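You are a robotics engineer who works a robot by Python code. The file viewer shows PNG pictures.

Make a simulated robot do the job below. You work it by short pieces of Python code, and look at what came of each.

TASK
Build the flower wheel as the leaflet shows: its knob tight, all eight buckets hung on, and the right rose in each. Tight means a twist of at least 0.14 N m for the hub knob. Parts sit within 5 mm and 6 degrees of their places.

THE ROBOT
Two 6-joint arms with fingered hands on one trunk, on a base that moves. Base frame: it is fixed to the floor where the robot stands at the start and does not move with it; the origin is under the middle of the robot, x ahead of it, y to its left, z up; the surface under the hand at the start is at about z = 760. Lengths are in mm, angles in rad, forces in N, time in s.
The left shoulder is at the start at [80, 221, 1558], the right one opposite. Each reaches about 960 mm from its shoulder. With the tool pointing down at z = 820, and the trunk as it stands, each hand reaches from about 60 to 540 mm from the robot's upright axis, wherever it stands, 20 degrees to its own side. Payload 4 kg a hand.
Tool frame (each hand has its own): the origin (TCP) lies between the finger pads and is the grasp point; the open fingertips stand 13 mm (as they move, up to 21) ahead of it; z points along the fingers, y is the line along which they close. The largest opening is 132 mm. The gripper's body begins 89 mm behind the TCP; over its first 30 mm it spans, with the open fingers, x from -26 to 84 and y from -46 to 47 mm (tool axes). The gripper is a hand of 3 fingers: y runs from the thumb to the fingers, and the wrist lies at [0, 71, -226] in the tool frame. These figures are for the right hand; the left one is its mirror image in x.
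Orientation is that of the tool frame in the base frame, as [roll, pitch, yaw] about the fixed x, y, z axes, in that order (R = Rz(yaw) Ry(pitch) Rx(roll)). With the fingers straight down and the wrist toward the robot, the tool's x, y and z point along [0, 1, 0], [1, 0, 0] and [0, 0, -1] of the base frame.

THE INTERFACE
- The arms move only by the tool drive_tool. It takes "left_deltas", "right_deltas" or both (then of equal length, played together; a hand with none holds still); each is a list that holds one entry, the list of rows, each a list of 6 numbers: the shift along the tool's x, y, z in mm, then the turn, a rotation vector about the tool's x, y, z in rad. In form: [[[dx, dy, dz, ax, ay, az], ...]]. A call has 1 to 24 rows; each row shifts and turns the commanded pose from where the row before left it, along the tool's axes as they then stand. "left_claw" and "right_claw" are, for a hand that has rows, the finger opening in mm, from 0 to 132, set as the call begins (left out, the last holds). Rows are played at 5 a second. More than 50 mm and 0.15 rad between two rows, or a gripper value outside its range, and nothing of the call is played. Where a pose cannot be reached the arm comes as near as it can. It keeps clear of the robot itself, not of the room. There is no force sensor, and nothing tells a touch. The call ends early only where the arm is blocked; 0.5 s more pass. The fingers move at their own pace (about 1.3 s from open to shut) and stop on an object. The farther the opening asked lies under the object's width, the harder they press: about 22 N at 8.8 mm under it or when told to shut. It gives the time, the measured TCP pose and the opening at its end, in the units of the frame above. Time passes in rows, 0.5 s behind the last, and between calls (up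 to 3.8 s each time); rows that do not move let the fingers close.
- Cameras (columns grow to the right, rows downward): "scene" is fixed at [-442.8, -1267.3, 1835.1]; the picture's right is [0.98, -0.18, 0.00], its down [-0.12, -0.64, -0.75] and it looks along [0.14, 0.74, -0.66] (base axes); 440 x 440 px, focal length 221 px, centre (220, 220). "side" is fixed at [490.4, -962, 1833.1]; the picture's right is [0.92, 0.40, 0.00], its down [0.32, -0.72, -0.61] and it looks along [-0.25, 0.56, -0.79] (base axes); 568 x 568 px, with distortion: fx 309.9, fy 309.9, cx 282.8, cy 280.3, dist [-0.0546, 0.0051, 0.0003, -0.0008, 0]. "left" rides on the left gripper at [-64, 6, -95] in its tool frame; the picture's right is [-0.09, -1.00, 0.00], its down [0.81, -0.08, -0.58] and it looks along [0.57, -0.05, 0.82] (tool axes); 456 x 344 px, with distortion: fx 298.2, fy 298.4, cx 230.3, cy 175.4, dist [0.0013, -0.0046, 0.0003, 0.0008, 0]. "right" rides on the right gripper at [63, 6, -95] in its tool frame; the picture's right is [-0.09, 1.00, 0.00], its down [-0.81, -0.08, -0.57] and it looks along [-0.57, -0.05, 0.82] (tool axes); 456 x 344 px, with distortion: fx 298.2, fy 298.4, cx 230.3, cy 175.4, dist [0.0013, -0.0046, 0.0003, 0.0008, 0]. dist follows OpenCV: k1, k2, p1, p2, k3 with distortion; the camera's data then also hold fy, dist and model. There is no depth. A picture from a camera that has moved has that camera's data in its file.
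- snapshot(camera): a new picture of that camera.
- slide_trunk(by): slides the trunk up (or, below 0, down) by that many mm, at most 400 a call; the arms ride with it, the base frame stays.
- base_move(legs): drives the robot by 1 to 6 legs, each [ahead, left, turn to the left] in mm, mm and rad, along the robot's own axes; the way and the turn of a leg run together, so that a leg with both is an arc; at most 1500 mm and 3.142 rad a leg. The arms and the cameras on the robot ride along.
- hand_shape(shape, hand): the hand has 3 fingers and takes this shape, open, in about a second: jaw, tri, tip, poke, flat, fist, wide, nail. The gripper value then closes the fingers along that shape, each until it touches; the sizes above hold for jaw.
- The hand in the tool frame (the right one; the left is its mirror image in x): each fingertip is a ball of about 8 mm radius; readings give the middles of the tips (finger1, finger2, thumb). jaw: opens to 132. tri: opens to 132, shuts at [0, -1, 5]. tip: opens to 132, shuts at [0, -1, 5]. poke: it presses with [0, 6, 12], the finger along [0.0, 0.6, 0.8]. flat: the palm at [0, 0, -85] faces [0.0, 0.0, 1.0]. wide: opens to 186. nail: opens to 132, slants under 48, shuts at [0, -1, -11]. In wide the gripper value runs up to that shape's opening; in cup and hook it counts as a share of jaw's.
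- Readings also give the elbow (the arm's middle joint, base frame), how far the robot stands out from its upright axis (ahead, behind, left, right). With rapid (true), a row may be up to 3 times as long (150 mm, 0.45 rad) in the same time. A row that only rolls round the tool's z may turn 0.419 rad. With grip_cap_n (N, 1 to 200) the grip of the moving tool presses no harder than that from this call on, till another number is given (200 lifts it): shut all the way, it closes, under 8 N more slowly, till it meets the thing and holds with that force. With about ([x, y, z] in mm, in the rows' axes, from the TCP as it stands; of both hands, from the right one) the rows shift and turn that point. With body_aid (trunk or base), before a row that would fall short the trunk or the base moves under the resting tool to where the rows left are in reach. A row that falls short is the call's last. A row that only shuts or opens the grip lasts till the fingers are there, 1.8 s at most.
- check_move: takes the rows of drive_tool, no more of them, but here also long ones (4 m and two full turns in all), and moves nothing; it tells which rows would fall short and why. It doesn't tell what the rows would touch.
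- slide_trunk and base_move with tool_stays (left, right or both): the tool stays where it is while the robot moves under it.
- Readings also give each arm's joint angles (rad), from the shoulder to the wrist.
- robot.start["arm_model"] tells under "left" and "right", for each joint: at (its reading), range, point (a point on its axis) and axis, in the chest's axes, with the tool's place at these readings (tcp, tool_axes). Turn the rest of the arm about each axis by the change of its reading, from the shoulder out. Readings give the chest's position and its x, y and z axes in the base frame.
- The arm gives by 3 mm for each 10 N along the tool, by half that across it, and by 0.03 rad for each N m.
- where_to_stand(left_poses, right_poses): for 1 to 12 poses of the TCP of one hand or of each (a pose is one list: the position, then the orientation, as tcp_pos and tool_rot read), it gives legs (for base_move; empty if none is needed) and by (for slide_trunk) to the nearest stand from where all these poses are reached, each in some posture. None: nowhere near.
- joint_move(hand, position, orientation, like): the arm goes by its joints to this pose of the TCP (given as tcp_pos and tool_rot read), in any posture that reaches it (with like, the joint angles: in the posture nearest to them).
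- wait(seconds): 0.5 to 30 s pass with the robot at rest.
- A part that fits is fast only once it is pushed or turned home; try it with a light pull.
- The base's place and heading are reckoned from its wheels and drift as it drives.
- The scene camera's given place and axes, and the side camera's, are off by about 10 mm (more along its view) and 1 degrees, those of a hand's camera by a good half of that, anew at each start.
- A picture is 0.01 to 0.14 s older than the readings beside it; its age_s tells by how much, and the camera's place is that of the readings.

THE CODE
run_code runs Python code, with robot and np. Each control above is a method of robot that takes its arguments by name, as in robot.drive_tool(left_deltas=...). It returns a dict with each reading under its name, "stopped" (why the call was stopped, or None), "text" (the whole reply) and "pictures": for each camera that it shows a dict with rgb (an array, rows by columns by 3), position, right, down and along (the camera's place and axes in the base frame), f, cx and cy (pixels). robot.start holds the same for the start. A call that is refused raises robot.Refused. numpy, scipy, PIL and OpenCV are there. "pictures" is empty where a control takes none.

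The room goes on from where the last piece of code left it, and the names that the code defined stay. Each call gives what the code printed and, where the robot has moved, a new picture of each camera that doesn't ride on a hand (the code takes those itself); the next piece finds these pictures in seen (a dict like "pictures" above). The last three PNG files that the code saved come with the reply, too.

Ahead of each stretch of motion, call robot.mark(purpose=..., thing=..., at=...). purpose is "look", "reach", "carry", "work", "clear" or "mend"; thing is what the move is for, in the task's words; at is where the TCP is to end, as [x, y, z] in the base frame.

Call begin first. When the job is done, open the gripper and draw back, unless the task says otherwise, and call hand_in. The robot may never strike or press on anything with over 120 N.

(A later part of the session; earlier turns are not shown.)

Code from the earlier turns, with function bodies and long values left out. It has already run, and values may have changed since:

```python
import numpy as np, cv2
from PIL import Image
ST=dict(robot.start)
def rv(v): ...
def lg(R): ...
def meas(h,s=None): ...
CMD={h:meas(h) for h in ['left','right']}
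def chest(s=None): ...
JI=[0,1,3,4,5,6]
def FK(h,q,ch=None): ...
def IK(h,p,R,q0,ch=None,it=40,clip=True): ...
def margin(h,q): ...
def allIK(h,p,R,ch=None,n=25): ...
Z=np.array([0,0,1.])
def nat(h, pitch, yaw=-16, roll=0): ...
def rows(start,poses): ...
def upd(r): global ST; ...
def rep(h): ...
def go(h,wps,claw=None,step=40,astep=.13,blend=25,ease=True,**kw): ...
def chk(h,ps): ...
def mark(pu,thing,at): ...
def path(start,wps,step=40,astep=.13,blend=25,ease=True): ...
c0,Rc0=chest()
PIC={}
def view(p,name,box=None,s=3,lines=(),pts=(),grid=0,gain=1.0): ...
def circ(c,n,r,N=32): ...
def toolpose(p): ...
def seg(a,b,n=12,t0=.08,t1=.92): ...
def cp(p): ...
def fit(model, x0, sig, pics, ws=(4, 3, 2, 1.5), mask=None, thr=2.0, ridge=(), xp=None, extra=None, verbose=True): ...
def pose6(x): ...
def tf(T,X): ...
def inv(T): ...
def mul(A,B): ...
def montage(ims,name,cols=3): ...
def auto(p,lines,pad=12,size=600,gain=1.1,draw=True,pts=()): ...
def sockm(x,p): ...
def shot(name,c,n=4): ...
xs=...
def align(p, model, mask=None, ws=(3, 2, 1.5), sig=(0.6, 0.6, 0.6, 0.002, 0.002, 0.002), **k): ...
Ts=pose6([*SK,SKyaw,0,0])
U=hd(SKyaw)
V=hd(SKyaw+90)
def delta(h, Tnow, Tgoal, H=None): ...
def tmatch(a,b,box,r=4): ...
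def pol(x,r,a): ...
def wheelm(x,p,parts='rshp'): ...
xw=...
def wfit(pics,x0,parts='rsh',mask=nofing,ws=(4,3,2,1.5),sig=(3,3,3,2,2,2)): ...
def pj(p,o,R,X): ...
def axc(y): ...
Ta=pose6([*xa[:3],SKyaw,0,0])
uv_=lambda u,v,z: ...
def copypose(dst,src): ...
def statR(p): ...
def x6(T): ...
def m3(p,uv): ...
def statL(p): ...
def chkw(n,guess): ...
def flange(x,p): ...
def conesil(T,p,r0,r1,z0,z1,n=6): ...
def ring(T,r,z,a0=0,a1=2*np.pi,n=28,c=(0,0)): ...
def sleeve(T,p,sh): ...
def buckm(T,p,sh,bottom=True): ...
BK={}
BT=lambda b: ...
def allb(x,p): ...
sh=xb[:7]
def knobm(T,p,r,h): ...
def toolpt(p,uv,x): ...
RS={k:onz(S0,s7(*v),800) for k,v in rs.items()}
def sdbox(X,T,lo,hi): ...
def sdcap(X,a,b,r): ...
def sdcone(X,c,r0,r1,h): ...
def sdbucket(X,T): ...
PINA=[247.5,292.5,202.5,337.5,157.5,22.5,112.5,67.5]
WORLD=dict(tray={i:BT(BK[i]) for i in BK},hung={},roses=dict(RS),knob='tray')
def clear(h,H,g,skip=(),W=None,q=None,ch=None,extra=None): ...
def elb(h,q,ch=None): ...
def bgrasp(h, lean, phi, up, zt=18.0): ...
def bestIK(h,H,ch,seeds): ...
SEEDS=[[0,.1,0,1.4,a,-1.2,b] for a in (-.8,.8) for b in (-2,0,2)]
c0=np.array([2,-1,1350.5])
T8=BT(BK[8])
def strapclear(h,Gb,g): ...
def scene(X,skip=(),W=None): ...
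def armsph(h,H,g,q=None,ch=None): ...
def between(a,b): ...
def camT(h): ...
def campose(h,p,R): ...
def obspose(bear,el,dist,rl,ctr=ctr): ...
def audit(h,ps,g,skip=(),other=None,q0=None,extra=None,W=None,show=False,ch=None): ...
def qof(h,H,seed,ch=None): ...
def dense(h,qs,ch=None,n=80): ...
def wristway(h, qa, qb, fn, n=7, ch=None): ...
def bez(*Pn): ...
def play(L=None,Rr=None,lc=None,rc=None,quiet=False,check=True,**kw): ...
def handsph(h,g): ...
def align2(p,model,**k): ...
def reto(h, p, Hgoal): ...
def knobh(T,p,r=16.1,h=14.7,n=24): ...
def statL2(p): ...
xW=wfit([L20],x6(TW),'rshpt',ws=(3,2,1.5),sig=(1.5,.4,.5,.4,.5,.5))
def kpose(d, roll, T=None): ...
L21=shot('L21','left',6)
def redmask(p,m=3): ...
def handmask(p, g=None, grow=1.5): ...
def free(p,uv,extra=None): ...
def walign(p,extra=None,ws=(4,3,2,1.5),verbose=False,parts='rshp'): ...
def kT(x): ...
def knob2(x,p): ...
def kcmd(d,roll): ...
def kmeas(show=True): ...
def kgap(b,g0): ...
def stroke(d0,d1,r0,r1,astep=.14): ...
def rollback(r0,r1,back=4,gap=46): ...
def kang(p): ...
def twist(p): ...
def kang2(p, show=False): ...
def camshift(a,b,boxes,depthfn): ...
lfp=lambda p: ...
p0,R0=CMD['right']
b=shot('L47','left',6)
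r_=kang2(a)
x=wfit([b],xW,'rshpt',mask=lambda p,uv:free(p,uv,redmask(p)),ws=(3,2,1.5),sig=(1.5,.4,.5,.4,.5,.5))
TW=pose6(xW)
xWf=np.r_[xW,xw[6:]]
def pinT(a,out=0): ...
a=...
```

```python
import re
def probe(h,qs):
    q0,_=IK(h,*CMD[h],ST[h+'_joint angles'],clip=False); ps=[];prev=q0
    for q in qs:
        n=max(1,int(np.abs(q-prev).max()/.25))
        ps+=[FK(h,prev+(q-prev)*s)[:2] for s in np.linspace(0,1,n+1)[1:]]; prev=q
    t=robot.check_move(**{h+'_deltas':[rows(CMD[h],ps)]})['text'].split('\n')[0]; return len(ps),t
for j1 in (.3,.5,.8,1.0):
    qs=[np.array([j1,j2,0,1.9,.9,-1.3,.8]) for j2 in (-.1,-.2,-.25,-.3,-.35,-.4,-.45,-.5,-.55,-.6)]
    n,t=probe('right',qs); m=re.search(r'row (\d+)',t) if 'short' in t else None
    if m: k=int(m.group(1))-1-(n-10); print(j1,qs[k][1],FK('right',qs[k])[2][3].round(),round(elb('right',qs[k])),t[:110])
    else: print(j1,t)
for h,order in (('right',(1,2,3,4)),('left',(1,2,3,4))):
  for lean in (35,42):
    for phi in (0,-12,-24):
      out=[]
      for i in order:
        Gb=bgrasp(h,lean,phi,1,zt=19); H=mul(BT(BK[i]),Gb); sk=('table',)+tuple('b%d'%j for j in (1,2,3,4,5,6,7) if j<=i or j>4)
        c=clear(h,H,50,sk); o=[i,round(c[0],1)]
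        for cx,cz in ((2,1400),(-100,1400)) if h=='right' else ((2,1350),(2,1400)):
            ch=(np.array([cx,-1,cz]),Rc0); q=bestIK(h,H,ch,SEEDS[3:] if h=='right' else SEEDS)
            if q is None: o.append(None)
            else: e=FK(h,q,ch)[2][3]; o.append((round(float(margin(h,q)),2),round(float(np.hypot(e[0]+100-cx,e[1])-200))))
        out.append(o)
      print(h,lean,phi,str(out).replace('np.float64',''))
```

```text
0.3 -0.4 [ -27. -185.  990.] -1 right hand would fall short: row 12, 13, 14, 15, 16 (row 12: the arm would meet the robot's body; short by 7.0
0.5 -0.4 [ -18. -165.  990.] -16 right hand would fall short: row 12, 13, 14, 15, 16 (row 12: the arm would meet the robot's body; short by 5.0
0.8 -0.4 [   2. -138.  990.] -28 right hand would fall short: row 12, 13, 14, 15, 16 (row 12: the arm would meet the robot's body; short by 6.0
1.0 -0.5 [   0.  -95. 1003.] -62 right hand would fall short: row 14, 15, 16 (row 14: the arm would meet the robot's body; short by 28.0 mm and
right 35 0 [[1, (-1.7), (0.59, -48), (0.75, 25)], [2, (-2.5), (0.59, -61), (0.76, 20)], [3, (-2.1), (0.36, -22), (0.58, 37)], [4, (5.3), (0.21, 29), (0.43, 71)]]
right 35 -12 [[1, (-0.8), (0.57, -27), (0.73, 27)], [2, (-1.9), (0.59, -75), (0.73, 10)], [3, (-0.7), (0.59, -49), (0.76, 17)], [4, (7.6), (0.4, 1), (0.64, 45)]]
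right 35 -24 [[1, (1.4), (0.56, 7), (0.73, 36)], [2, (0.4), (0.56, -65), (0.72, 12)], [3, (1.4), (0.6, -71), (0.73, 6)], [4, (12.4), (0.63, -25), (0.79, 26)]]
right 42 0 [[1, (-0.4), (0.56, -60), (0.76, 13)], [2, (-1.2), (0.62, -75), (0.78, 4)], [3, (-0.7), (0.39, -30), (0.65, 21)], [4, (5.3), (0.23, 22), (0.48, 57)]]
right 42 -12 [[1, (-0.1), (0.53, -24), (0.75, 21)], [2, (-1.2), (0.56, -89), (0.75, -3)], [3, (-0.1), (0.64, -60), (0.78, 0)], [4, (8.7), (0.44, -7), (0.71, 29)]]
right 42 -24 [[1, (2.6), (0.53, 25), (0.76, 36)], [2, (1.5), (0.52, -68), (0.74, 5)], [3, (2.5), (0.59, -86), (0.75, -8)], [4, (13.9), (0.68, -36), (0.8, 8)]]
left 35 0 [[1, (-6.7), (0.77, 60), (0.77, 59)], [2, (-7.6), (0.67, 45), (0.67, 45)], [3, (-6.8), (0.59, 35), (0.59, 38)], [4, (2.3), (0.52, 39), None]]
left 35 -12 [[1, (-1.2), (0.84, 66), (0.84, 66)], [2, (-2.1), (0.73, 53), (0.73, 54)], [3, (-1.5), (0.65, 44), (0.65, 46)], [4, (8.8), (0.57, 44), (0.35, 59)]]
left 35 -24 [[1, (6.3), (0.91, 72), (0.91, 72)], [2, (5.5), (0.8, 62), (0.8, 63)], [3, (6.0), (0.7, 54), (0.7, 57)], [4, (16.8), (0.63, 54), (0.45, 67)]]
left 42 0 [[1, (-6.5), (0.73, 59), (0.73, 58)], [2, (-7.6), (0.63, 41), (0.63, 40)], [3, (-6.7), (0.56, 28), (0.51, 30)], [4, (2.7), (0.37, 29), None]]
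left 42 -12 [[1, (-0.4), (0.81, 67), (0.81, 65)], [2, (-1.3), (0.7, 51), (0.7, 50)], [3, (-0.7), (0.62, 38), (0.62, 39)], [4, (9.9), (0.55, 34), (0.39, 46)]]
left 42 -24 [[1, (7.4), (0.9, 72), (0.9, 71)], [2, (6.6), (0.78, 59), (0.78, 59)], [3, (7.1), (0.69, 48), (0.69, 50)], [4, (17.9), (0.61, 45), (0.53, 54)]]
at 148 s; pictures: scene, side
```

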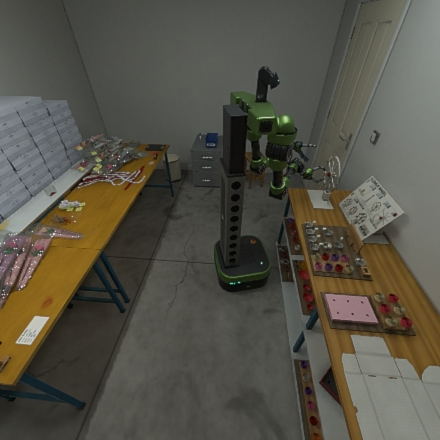

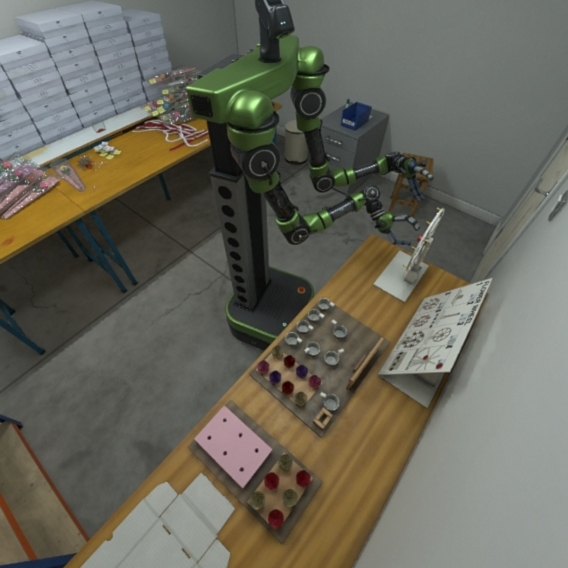

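```python
ch14=(np.array([2,-1,1400.5]),Rc0)
for lean in (20,28,35):
  for phi in (-38,8,16,24,32):
    Gb=bgrasp('right',lean,phi,1,zt=19); H=mul(BT(BK[6]),Gb); c=clear('right',H,50,('table','b6','b7','b5'))
    s=allIK('right',*H,ch14,n=12)
    print(lean,phi,round(c[0]),c[1],[(q[JI].round(2).tolist(),round(float(elb('right',q,ch14)))) for q in s if q[5]<0],[round(clear('right',mul(pinT(a),Gb),54)[0]) for a in PINA[:4]])
```

```text
20 -38 3 b3 [([0.39, 0.04, 1.57, -0.71, -1.3, -2.44], 131)] [5, 1, -3, -3]
20 8 1 b4 [([0.49, -0.16, 1.77, -0.21, -0.87, 2.92], 64)] [-1, -3, -7, -7]
20 16 -5 b4 [([0.53, -0.18, 1.8, -0.05, -0.85, 2.69], 56)] [-1, -3, -8, -8]
20 24 -10 b4 [([0.57, -0.2, 1.81, 0.12, -0.86, 2.45], 50)] [-2, -3, -9, -9]
20 32 -13 b4 [([0.62, -0.2, 1.82, 0.28, -0.89, 2.21], 46)] [-3, -2, -9, -9]
28 -38 4 b3 [([0.34, 0.1, 1.46, -0.81, -1.36, -2.44], 150)] [15, 11, 0, 0]
28 8 -4 b3 [] [15, 13, 1, 1]
28 16 0 b4 [([0.44, -0.2, 1.77, -0.27, -0.78, 2.83], 51)] [13, 12, 0, -1]
28 24 -6 b4 [([0.48, -0.23, 1.8, -0.08, -0.75, 2.56], 40)] [10, 10, -2, -2]
28 32 -11 b4 [([0.54, -0.25, 1.82, 0.13, -0.75, 2.27], 32)] [7, 10, -4, -4]
35 -38 6 b3 [([0.3, 0.16, 1.35, -0.9, -1.42, -2.43], 167)] [26, 11, 12, 11]
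35 8 -10 b3 [] [19, 28, 15, 15]
35 16 -7 b3 [([0.36, -0.21, 1.74, -0.5, -0.75, 2.97], 50)] [15, 26, 14, 13]
35 24 -2 b4 [([0.41, -0.25, 1.77, -0.3, -0.67, 2.71], 36)] [11, 24, 11, 12]
35 32 -8 b4 [([0.47, -0.28, 1.8, -0.06, -0.63, 2.38], 24)] [8, 20, 8, 10]
at 148 s; pictures: none, as the robot has not moved
```

```python
Gb=bgrasp('right',35,27,1,zt=17.5); Hg=mul(BT(BK[5]),Gb); Hpre=(Hg[0]-Hg[1][:,2]*48,Hg[1])
mark('reach','bucket',Hpre[0])
r=upd(robot.slide_trunk(by=50,tool_stays='left')); CMD['right']=(CMD['right'][0]+Z*50,CMD['right'][1]); rep('left');rep('right'); print(ST['chest position'])
CMD['right']=(CMD['right'][0]+[-2.5,1.8,0],CMD['right'][1])
def flight(h,H0,H1,seed,c1,c2,q0=None,n=10):
    qa=qof(h,H0,ST[h+'_joint angles'] if q0 is None else q0); qb=qof(h,H1,seed)
    qs=wristway(h,qa,qb,bez(H0[0],H0[0]+c1,H1[0]+c2,H1[0]),n=n); w=dense(h,[qa]+qs); w[-1]=H1; return w
wps=flight('right',CMD['right'],Hpre,[.12,.45,0,.92,-.82,-1.75,-1.98],-U*60-V*90,Z*110+V*20)
psR=path(CMD['right'],wps,step=38,astep=.142,blend=0); Q=audit('right',psR,58); chk('right',psR)
```

```text
left t 149.2 pos [ 611.   286.3 1053.9] err [-2.492  1.559 -0.854] rot err [-0.001 -0.006 -0.003] gap 132.0 q [ 0.569  0.138  0.     1.585  1.977 -1.408  1.412]
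right t 149.2 pos [ 614.    50.6 1038.7] err [-2.586  2.117  0.77 ] rot err [ 0.001  0.001 -0.003] gap 52.2 q [-0.838  0.283  0.     1.56  -0.925 -1.618  0.764]
[2.4, 1.0, 1398.8]
right n 21 ikerr 0.000 margin 0.21 step 0.18 clear 25 b5 @20 hands 166 elbow 80 q [ 0.1   0.5   0.96 -0.83 -1.8  -2.06]
every row is in reach
right fingertips at the last pose, as now bent (base frame): [[485.0, -327.0, 830.0], [505.0, -326.0, 816.0], [503.0, -395.0, 824.0]]
at 149 s; pictures: scene, side
```

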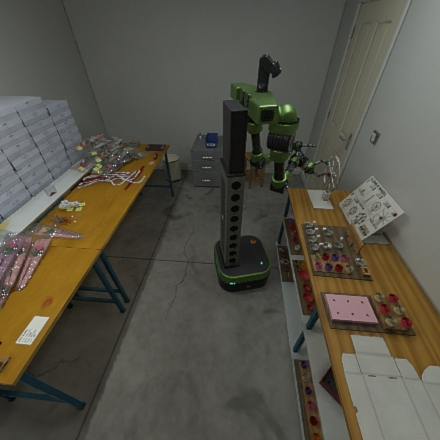

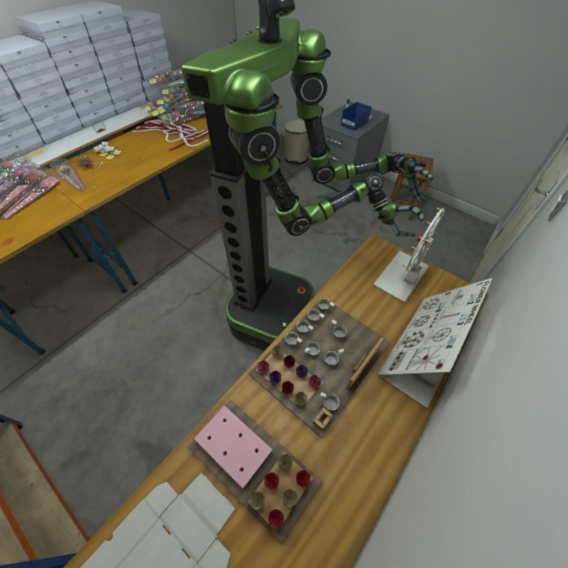

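```python
play(Rr=psR+[Hpre],rc=60)
def ownmask(p,grow=1.5):
    if 'om' not in p:
        h=p['cam']; H=toolpose(p); S=handsph(h,p['st'][h+'_finger_gap'])[:27].copy()
        for j,t in enumerate(p['st'][h+'_fingertips']): pass
        S=np.vstack([S]+[(S[i:i+9][1:]+S[i:i+9][:-1])/2 for i in (0,9,18)]); m=np.zeros(p['rgb'].shape[:2],np.uint8); o,R=cp(p)
        for s in S:
            X=tf(H,s[:3])
            if (X-o)@R[:,2]>25: cv2.fillConvexPoly(m,np.round(pj(p,o,R,circ(X,X-o,s[3]+grow,14))).astype(np.int32),1)
        p['om']=m>0
    return p['om']
def own(p,uv,extra=None):
    i=np.clip(np.round(uv).astype(int),0,[455,343]); m=ownmask(p)
    if extra is not None: m=m|extra
    return ~m[i[:,1],i[:,0]]
def buckm2(T,p,sh_=None):
    s=sh if sh_ is None else sh_; rr,h,rb=s[:3]
    L=[ring(T,rr,h,.3,2*np.pi-.3,48)]+sleeve(T,p,s)
    o=tf(inv(T),p['position'])
    L+=[tf(T,seg((s[7] if len(s)>7 else 25,k*(s[8] if len(s)>8 else 4.5),33),(s[7] if len(s)>7 else 25,k*(s[8] if len(s)>8 else 4.5),47),5,0,1)) for k in (1,-1)] if len(s)>7 else []
    return L
a=shot('Rb5','right')
xb=fit(lambda x,p:buckm2(pose6([x[0],x[1],x[3],x[2],0,0]),p),[*BK[5],767],[3,3,4,1.5],[a],ws=(6,4,3,2),mask=own,ridge=(0,))
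view(a,'a.png',s=2.5,lines=buckm2(pose6([xb[0],xb[1],xb[3],xb[2],0,0]),a))
```

```text
right t 153.9 pos [ 502.  -361.7  826.7] err [-0.482 -1.126 -0.805] rot err [ 0.     0.    -0.003] gap 59.1 q [ 0.105  0.478  0.     0.998 -0.834 -1.806 -2.072]
Rb5 cam-tool minus cmd [-0.2 -1.5 -0.5] [-0.4  0.5 -1.6]
fit [ 472.629 -362.025  159.212  769.126] 
 sd [0.086 0.063 0.318 0.235] [('Rb5', 54, 0.24)]
at 154 s; pictures: scene, side, a.png
```

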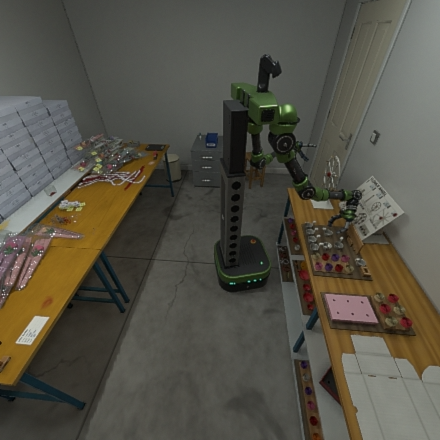

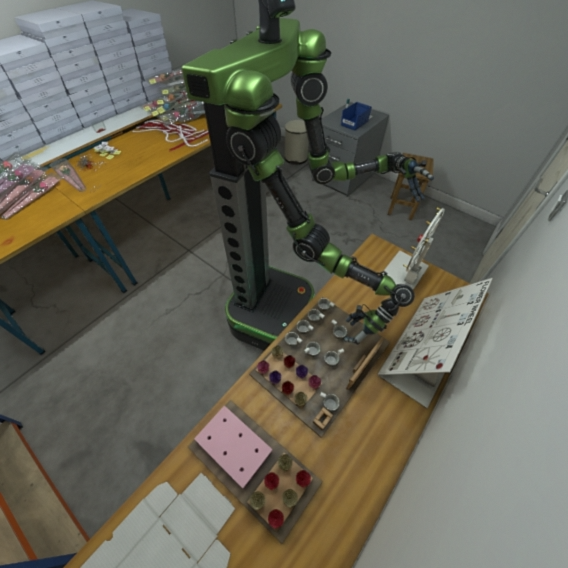

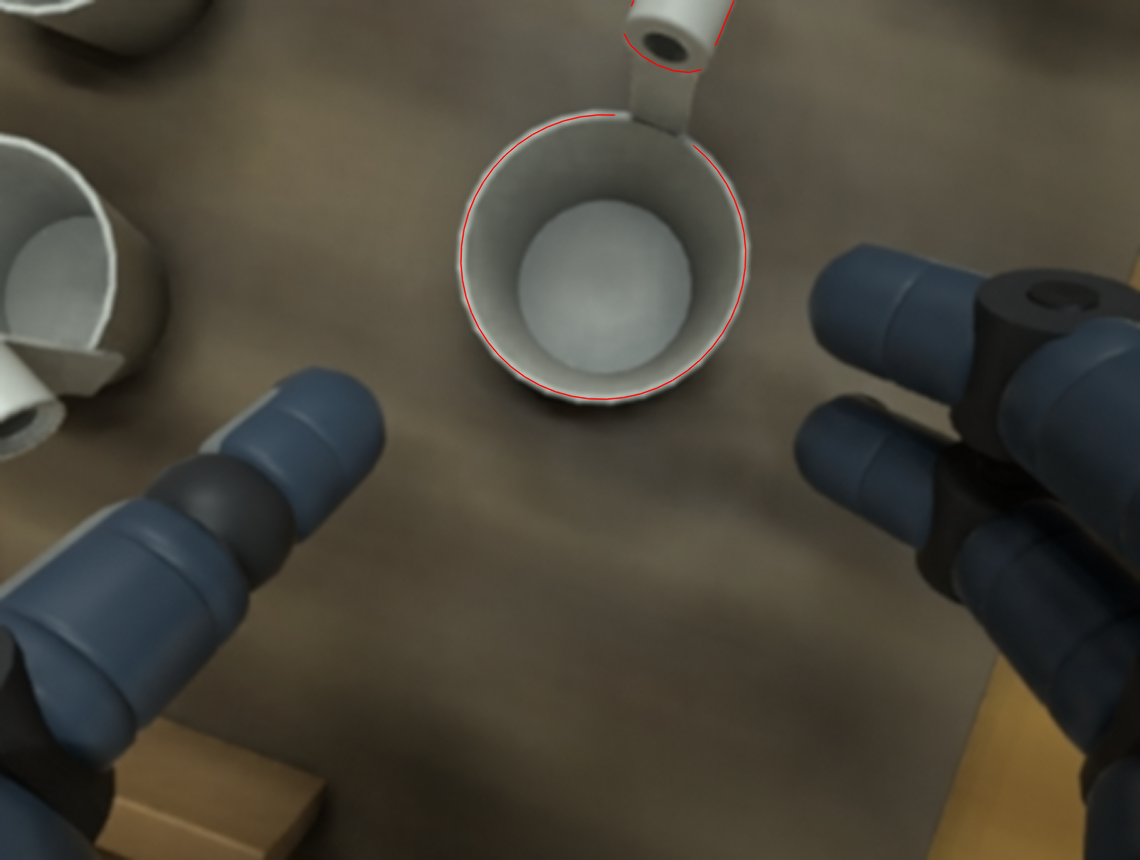

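```python
SH2=np.array([18.,5.,25.])  # inner floor radius, strap half width, strap x
def buckm3(T,p,s2=None,withsleeve=True):
    s2=SH2 if s2 is None else s2
    L=[ring(T,sh[0],sh[1],.3,2*np.pi-.3,48),ring(T,s2[0],1.2,0,2*np.pi,40)]+[tf(T,seg((s2[2],k*s2[1],31),(s2[2],k*s2[1],47),10,0,1)) for k in (1,-1)]
    return L+(sleeve(T,p,sh) if withsleeve else [])
Tb=pose6([xb[0],xb[1],xb[3],xb[2],0,0])
SH2=fit(lambda x,p:buckm3(Tb,p,x,False),SH2,[2,1,.3],[a],ws=(4,3,2),mask=own,ridge=(0,))
Image.fromarray(auto(a,buckm3(Tb,a),size=700)).save('b.png')
Hg=mul(Tb,Gb); H=reto('right',a,Hg)
mark('reach','bucket',Hg[0])
go('right',[H],claw=56,step=14)
play(Rr=[CMD['right']]*5,rc=28,grip_cap_n=18)
print(ST['right_fingertips'])
a=shot('Rb5g','right')
def inhand(p,T0,ws=(6,4,3,2),sig=(2,2,2,.05,.05,.06)):
    f=lambda x:(T0[0]+x[:3]+T0[1]@(np.array([0,0,20.])-rv(x[3:])@[0,0,20.]),T0[1]@rv(x[3:]))
    x=fit(lambda x,p_:buckm3(f(x),p_),np.zeros(6),sig,[p],ws=ws,mask=own,ridge=(0,)); return f(x)
Tb2=inhand(a,Tb); view(a,'a.png',s=2.5,lines=buckm3(Tb2,a))
```

```text
fit [18.392  5.251 25.192] 
 sd [0.097 0.091 0.244] [('Rb5', 108, 0.36)]
right t 155.4 pos [ 473.9 -361.2  790.3] err [-1.627  0.433 -0.556] rot err [-0.001 -0.003 -0.006] gap 55.8 q [ 0.11   0.414  0.     0.991 -0.822 -1.752 -2.019]
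right t 157.2 pos [ 475.  -361.4  788.3] err [-0.527  0.233 -2.556] rot err [ 0.002 -0.001 -0.005] gap 40.8 q [ 0.11   0.414  0.     0.988 -0.822 -1.751 -2.018]
[[12.1, 28.6, 4.8], [-12.0, 25.7, 4.1], [-0.3, -27.3, 3.1]]
Rb5g cam-tool minus cmd [ 0.1 -0.9 -2.3] [-0.  -2.1 -4. ]
fit [ 0.577  0.682 -0.271  0.009 -0.005  0.028] 
 sd [0.044 0.063 0.135 0.003 0.003 0.005] [('Rb5g', 103, 0.23)]
at 157 s; pictures: scene, side, b.png, a.png
```

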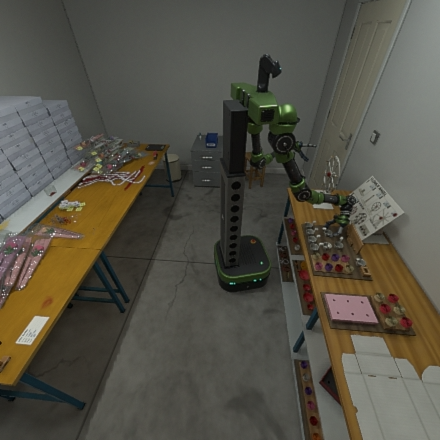

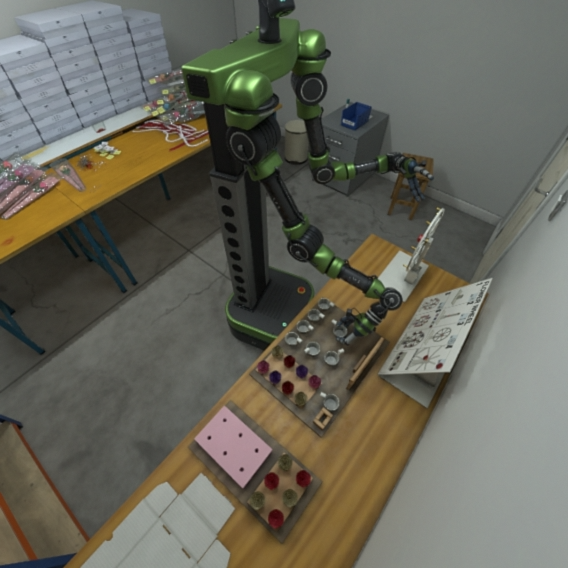

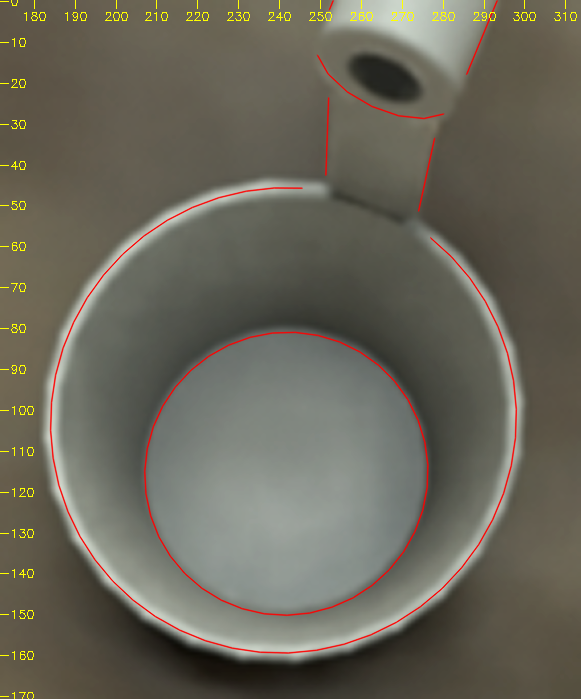

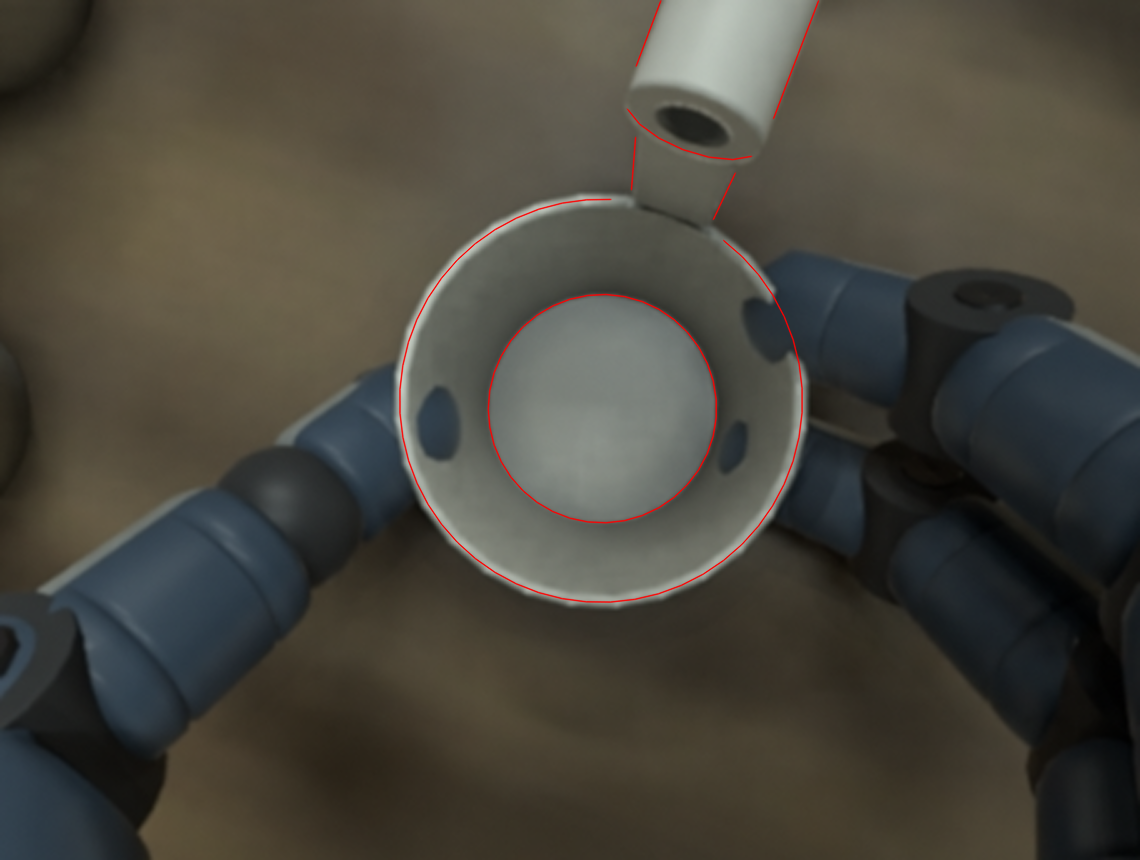

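```python
def bsph(G): return np.array([[*tf(G,c),r] for c,r in (((0,0,17),18),((14,0,22),12),((-14,0,22),12),((0,14,22),12),((0,-14,22),12),((26,0,42),6),((30,0,55.5),7),((37,0,55.5),7))])
def carry_plan(h,G,pin,seed,out=30,lift=50,c1=None,c2=None,side=None):
    p0,R0=CMD[h]; Hs=mul(pinT(pin,out),inv(G)); H2=(Hs[0]-U*26+Z*4+(side if side is not None else 0),Hs[1]); H0=(p0+Z*lift,R0)
    wps=[(p0+Z*lift*.4,R0),H0]+flight(h,H0,H2,seed,Z*70 if c1 is None else c1,-U*40-V*70+Z*25 if c2 is None else c2)+[Hs]
    ps=path(CMD[h],wps,step=36,astep=.142,blend=14); return ps,Hs
G=mul(inv(toolpose(a)),Tb2); WORLD['tray'].pop(5)
ps,Hs=carry_plan('right',G,247.5,[-.6,.1,0,1.3,.4,-.9,1.4])
Q=audit('right',ps,42,extra=bsph(G),skip=('table',)); chk('right',ps); print([round(tf(H,G[0])[2]) for H in ps])
```

```text
right n 32 ikerr 0.000 margin 0.16 step 0.17 clear 11 wheel @31 hands 163 elbow 50 q [-0.51  0.25  1.36  0.6  -0.93  1.5 ]
every row is in reach
right fingertips at the last pose, as now bent (base frame): [[622.0, 77.0, 838.0], [602.0, 77.0, 825.0], [602.0, 131.0, 833.0]]
[793, 822, 828, 831, 834, 839, 844, 850, 855, 860, 864, 866, 867, 870, 873, 871, 868, 866, 862, 858, 855, 850, 846, 842, 838, 834, 830, 826, 823, 820, 817, 815]
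at 157 s; pictures: scene, side
```

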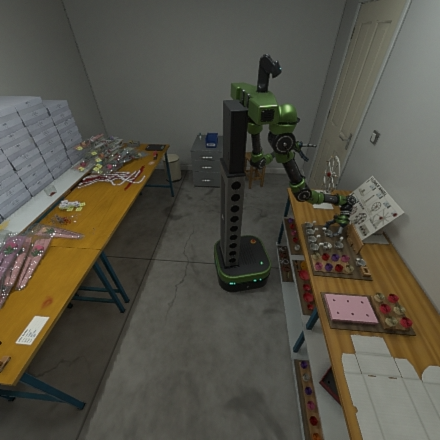

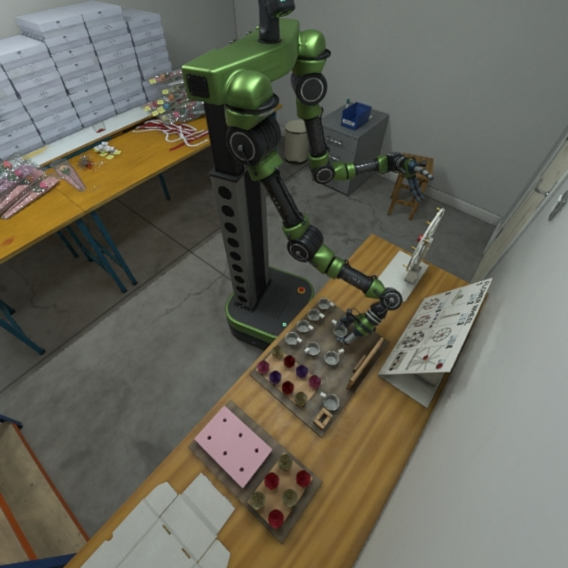

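```python
mark('carry','bucket',Hs[0])
play(Rr=[(CMD['right'][0]+Z*8,CMD['right'][1])]+ps+[Hs])
a=shot('Rb5p','right'); b=shot('Lb5p','left',6)
Tb=mul(toolpose(a),G)
view(a,'a.png',s=2.5,lines=buckm3(Tb,a)+wheelm(xWf,a,'rp')+[(l,(0,0,255)) for l in sockm(xs,a)]); view(b,'b.png',(60,120,240,260),6,lines=sleeve(Tb,b,sh)+wheelm(xWf,b,'pt'))
```

```text
right t 165.1 pos [604.1 104.3 834.4] err [-0.777  0.73  -0.283] rot err [ 0.001 -0.001 -0.002] gap 40.3 q [-0.522  0.241  0.     1.379  0.595 -0.929  1.51 ]
Rb5p cam-tool minus cmd [-0.5 -0.9 -0.3] [ 0.5 -1.4 -1.4]
Lb5p cam-tool minus cmd [-0.9  0.   0. ] [ 0.9 -6.2 -2.2]
at 165 s; pictures: scene, side, a.png, b.png
```

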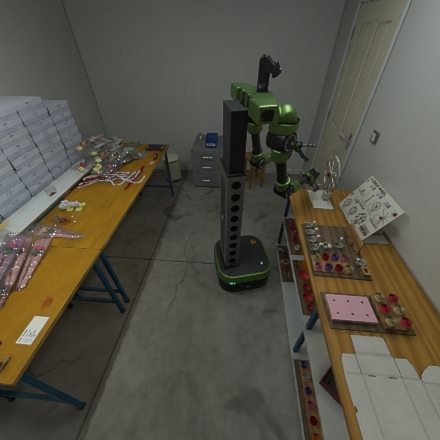

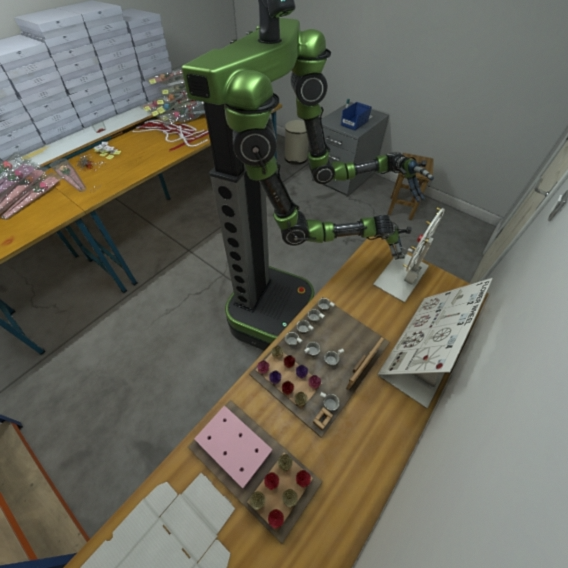

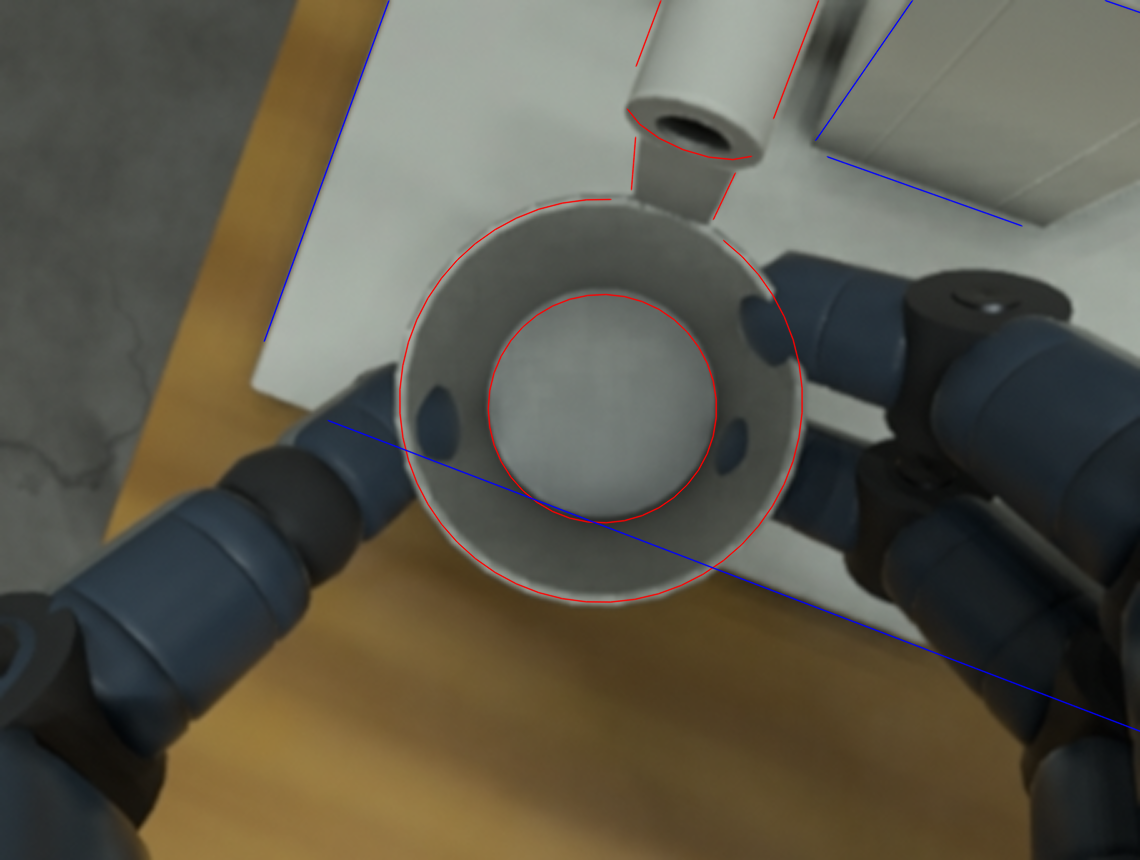

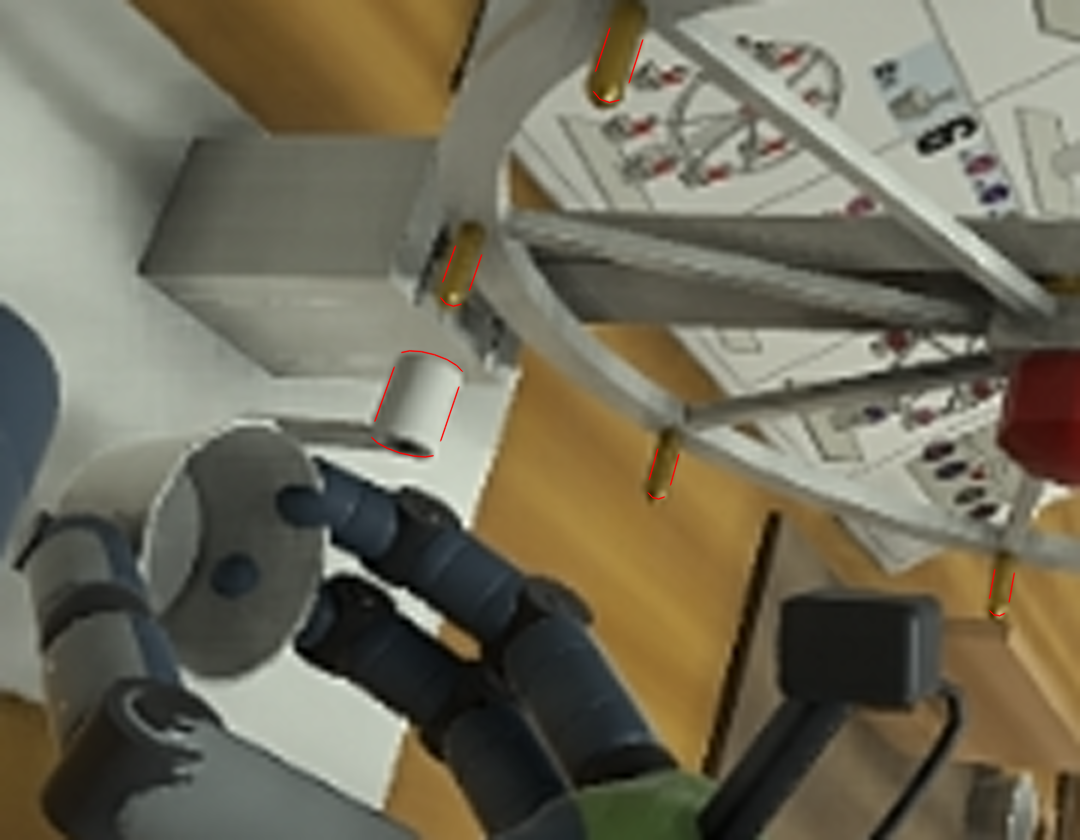

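```python
def bucketmask(p,T,grow=2):
    m=np.zeros(p['rgb'].shape[:2],np.uint8); o,R=cp(p)
    for pts in (np.r_[ring(T,25.5+grow,29.5),ring(T,18+grow,-1)],np.r_[circ(tf(T,(23,0,55.5)),T[1][:,0],6.5+grow),circ(tf(T,(43,0,55.5)),T[1][:,0],6.5+grow)],tf(T,[(25,y,z) for y in (-6-grow,6+grow) for z in (25,52)])):
        if ((pts-o)@R[:,2]).min()>20: cv2.fillConvexPoly(m,cv2.convexHull(np.round(pj(p,o,R,pts)).astype(np.int32)),1)
    return m>0
def othermask(p,h,grow=2):
    H=meas(h,p['st']); X,r=armsph(h,H,p['st'][h+'_finger_gap'],p['st'][h+'_joint angles'],chest(p['st'])); m=np.zeros(p['rgb'].shape[:2],np.uint8); o,R=cp(p)
    X=np.r_[X,(X[1:27]+X[:26])/2]; r=np.r_[r,r[:26]]
    for x,rr in zip(X,r):
        if (x-o)@R[:,2]>rr+20: cv2.fillConvexPoly(m,np.round(pj(p,o,R,circ(x,x-o,rr+grow,14))).astype(np.int32),1)
    return m>0
def basem(p):
    T=Ts; a,b,h=xs[4]/2,xs[5]/2,xs[8]; f,n_,l,r=xs[9:13]; o=tf(inv(T),p['position'])
    L=[seg((n_,l,-h),(n_,r,-h),50,.02,.98),seg((f,l,-h),(n_,l,-h),30,.03,.97),seg((f,r,-h),(n_,r,-h),30,.03,.97),seg((-a,b,-h+.5),(-a,-b,-h+.5)),seg((-a,b,0),(-a,b,-h)),seg((-a,-b,0),(-a,-b,-h)),seg((f,l,-h),(f,70,-h),12),seg((f,r,-h),(f,-70,-h),12)]
    return [tf(T,x) for x in L]
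def occl(p,Tb=None):
    m=ownmask(p).copy()|redmask(p)|othermask(p,'left' if p['cam']=='right' else 'right')
    for T in list(WORLD['hung'].values())+([Tb] if Tb is not None else []): m|=bucketmask(p,T)
    return m
def mk(m): 
    def f(p,uv): i=np.clip(np.round(uv).astype(int),0,[455,343]); return ~m[i[:,1],i[:,0]]
    return f
def infront(p,L): 
    o,R=cp(p); return [l for l in L if ((l-o)@R[:,2]).min()>25]
def alignW(p,Tb=None,parts='rsp',base=True,ws=(4,3,2,1.5),sig=(1,1,1,.002,.002,.002)):
    x=align(p,lambda p:infront(p,(wheelm(xWf,p,parts) if parts else [])+(basem(p) if base else [])),mask=mk(occl(p,Tb)),sig=sig,ws=ws,verbose=False)
    print(' align',p['name'],x[:3].round(2),(x[3:]*1000).round(1),'sd',fit.sd[:3].round(2),'n',int((fit.data[0][2]>0).sum()))
def pinerr(T,pin):
    Tp=pinT(pin); tip=tf(inv(Tp),tf(T,(sh[5],0,sh[3])))-[sh[5],0,sh[3]]; return tip.round(2),np.degrees(lg(Tp[1].T@T[1])).round(1)
def bfit(pl,T0,ws=(4,3,2,1.5),sig=(2,2,2,.05,.05,.06),ownpic=None):
    f=lambda x:(T0[0]+x[:3]+T0[1]@(np.array([0,0,20.])-rv(x[3:])@[0,0,20.]),T0[1]@rv(x[3:]))
    ms={p['name']:(ownmask(p) if p is ownpic else ownmask(p)|othermask(p,ownpic['cam'] if ownpic else 'right',0)) for p in pl}
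    def m(x,p):
        T=f(x); L=buckm3(T,p)
        if p is ownpic: return L
        return [L[0]]+L[4:]
    x=fit(m,np.zeros(6),sig,pl,ws=ws,mask=lambda p,uv:mk(ms[p['name']])(p,uv),ridge=(0,),verbose=False); return f(x)
alignW(a,Tb,parts=''); alignW(b,Tb,parts='rspt',base=False)
Tb=mul(toolpose(a),G)
T1=bfit([a],Tb,ownpic=a); print('own',pinerr(T1,247.5))
T2=bfit([a,b],T1,ownpic=a,ws=(2,1.5)); print('both',pinerr(T2,247.5))
xx=fit(lambda x,p:sleeve((T1[0]+U*x[0]+Z*x[1],T1[1]),p,sh),[0,0],[2,2],[b],ws=(2,1.5),verbose=False); print('observer says move of estimate (u,z)',xx)
montage([auto(a,buckm3(T2,a),size=620),auto(b,sleeve(T2,b,sh)+[tf(TW,seg(pol(-3,129.9,247.5),pol(-20,129.9,247.5)))],size=620)],'a.png',2)
```

```text
align Rb5p [-0.83 -0.13  0.44] [ 1.7 -0.1 -1.8] sd [0.34 0.36 0.3 ] n 50
 align Lb5p [-0.38 -0.93 -0.06] [-0.7  1.5  0.1] sd [0.36 0.24 0.32] n 373
own (array([-32.22,  -1.71,   1.2 ]), array([ 1.6, -2. ,  1. ]))
both (array([-32.11,  -1.64,   0.84]), array([ 1.4, -1.9,  0.8]))
observer says move of estimate (u,z) [ 0.712 -0.874]
at 165 s; pictures: a.png
```

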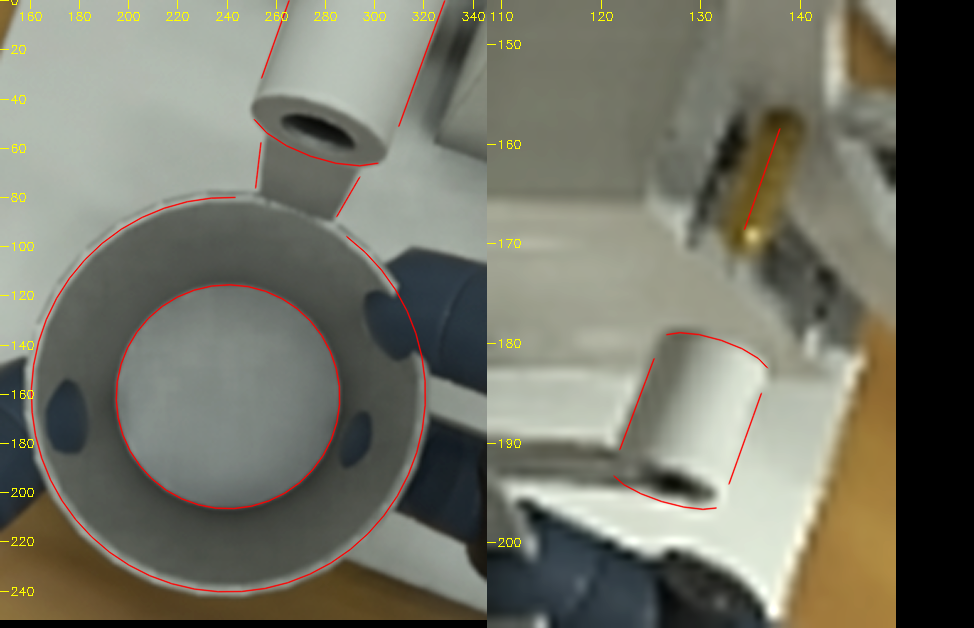

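```python
import inspect
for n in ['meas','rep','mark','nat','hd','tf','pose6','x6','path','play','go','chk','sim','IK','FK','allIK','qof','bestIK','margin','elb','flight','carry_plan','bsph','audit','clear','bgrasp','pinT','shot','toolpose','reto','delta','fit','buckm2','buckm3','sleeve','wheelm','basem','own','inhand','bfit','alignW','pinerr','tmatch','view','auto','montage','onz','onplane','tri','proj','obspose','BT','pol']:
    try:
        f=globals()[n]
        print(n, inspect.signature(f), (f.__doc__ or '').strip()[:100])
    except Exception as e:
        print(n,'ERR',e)
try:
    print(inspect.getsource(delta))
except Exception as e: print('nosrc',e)
print(np.round(T2,2)); print(pinerr(T2,247.5)); print(np.round(CMD['right'],3)); print(np.round(G,3))
print(WORLD.keys(), {k:(list(v.keys()) if isinstance(v,dict) else v) for k,v in WORLD.items()})
print(ST.keys())
```

```text
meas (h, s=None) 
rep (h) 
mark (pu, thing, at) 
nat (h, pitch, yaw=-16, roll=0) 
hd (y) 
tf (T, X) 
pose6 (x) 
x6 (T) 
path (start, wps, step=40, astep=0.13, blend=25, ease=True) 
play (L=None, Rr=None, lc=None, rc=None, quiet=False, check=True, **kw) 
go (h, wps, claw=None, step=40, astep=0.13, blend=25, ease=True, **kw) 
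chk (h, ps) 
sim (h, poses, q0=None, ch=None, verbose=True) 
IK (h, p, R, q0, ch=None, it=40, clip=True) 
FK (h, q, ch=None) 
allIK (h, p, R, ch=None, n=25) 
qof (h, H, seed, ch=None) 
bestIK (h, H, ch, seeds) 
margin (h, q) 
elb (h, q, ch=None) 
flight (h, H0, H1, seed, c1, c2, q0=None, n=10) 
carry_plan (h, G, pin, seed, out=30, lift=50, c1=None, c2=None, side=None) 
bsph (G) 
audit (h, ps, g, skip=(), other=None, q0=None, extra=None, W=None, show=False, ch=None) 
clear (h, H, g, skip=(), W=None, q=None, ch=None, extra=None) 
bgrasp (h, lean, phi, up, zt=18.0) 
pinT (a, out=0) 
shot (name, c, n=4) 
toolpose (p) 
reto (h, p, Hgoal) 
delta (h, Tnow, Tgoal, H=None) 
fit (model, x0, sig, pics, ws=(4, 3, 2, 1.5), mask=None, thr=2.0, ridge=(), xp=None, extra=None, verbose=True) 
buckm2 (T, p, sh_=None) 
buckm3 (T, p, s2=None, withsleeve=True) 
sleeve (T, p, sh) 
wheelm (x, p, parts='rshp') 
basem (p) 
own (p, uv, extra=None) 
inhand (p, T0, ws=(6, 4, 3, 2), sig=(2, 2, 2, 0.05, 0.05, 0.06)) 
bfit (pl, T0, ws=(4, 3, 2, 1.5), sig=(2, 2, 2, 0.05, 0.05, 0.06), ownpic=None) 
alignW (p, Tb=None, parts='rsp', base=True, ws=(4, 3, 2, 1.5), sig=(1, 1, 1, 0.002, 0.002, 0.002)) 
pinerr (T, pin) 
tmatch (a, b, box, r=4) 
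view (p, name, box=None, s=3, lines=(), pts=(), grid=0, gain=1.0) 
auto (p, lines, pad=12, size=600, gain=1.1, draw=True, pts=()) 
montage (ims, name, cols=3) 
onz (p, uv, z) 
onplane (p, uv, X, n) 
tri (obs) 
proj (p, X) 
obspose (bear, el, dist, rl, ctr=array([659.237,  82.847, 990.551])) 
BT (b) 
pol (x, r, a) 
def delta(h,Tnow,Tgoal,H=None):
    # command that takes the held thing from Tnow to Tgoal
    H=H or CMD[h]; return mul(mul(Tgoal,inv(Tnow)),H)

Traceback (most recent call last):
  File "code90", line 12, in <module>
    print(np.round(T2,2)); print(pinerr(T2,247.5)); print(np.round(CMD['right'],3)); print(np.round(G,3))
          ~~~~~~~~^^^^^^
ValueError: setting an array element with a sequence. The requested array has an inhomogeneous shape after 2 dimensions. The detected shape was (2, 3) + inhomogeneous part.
at 165 s; pictures: none, as the robot has not moved
```

```python
print(x6(T2)); print(pinerr(T2,247.5)); print(x6(CMD['right'])); print(x6(G))
print(WORLD.keys(), {k:(list(v.keys()) if isinstance(v,dict) else v) for k,v in WORLD.items()})
print(ST.keys())
print(PIC.keys())
view(a,'/tmp/a.png',s=2); view(b,'/tmp/b.png',s=2)
```

```text
[606.918 101.888 814.595 -14.794   1.432  -1.883]
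(array([-32.11,  -1.64,   0.84]), array([ 1.4, -1.9,  0.8]))
[604.877 103.57  834.683   9.905 171.61   -0.185]
[ -9.209   1.283  17.587  29.782 158.573  -6.134]
dict_keys(['tray', 'hung', 'roses', 'knob']) {'tray': [1, 2, 3, 4, 6, 7, 8], 'hung': [], 'roses': ['pink1', 'purple1', 'red1', 'cream1', 'cream2', 'red2', 'purple2', 'pink2'], 'knob': 'on'}
dict_keys(['stopped', 'text', 'clock', 'left_tcp_pos', 'left_tool_rot', 'left_finger_gap', 'left_shape', 'left_fingertips', 'left_joint angles', 'left_elbow', 'right_tcp_pos', 'right_tool_rot', 'right_finger_gap', 'right_shape', 'right_fingertips', 'right_joint angles', 'right_elbow', 'trunk travel left (down, up)', 'robot x, y, heading', 'stands out', 'chest position', 'chest axes', 'pictures', 'arm_model', "left joints allow a turn about the tool's z of", "right joints allow a turn about the tool's z of", 'right hand out of reach, approached as far as the arm can'])
dict_keys(['L1', 'L2', 'L3', 'L4', 'R1', 'S0', 'C0', 'S1', 'C1', 'R2', 'L5', 'R3', 'R4', 'R5', 'L6', 'R6', 'R7', 'L7', 'R8', 'L8', 'R9', 'R10', 'L9', 'R11', 'L10', 'S2', 'C2', 'S3', 'R12', 'L11', 'S4', 'R13', 'S5', 'R14', 'S6', 'R15', 'L12', 'R16', 'R17', 'R18', 'L13', 'R19', 'L14', 'R20', 'Lw20', 'R21', 'Lw21', 'R22', 'Lw22', 'S7', 'C7', 'R23', 'L20', 'S8', 'C8', 'R24', 'R25', 'R26', 'L21', 'R31', 'Lk31', 'R32', 'Lk32', 'R33', 'Lk33', 'R34', 'Lk34', 'R35', 'Lk35', 'R36', 'Lk36', 'R37', 'Lk37', 'R38', 'Lk38', 'R39', 'Lk39', 'R40', 'Lk40', 'R41', 'Lk41', 'R42', 'Lk42', 'R43', 'Lk43', 'R44', 'Lk44', 'R45', 'Lk45', 'Rt1', 'Rt2', 'R46', 'Lk46', 'R47', 'L47', 'Rb5', 'Rb5g', 'Rb5p', 'Lb5p'])
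at 165 s; pictures: a.png, b.png
```

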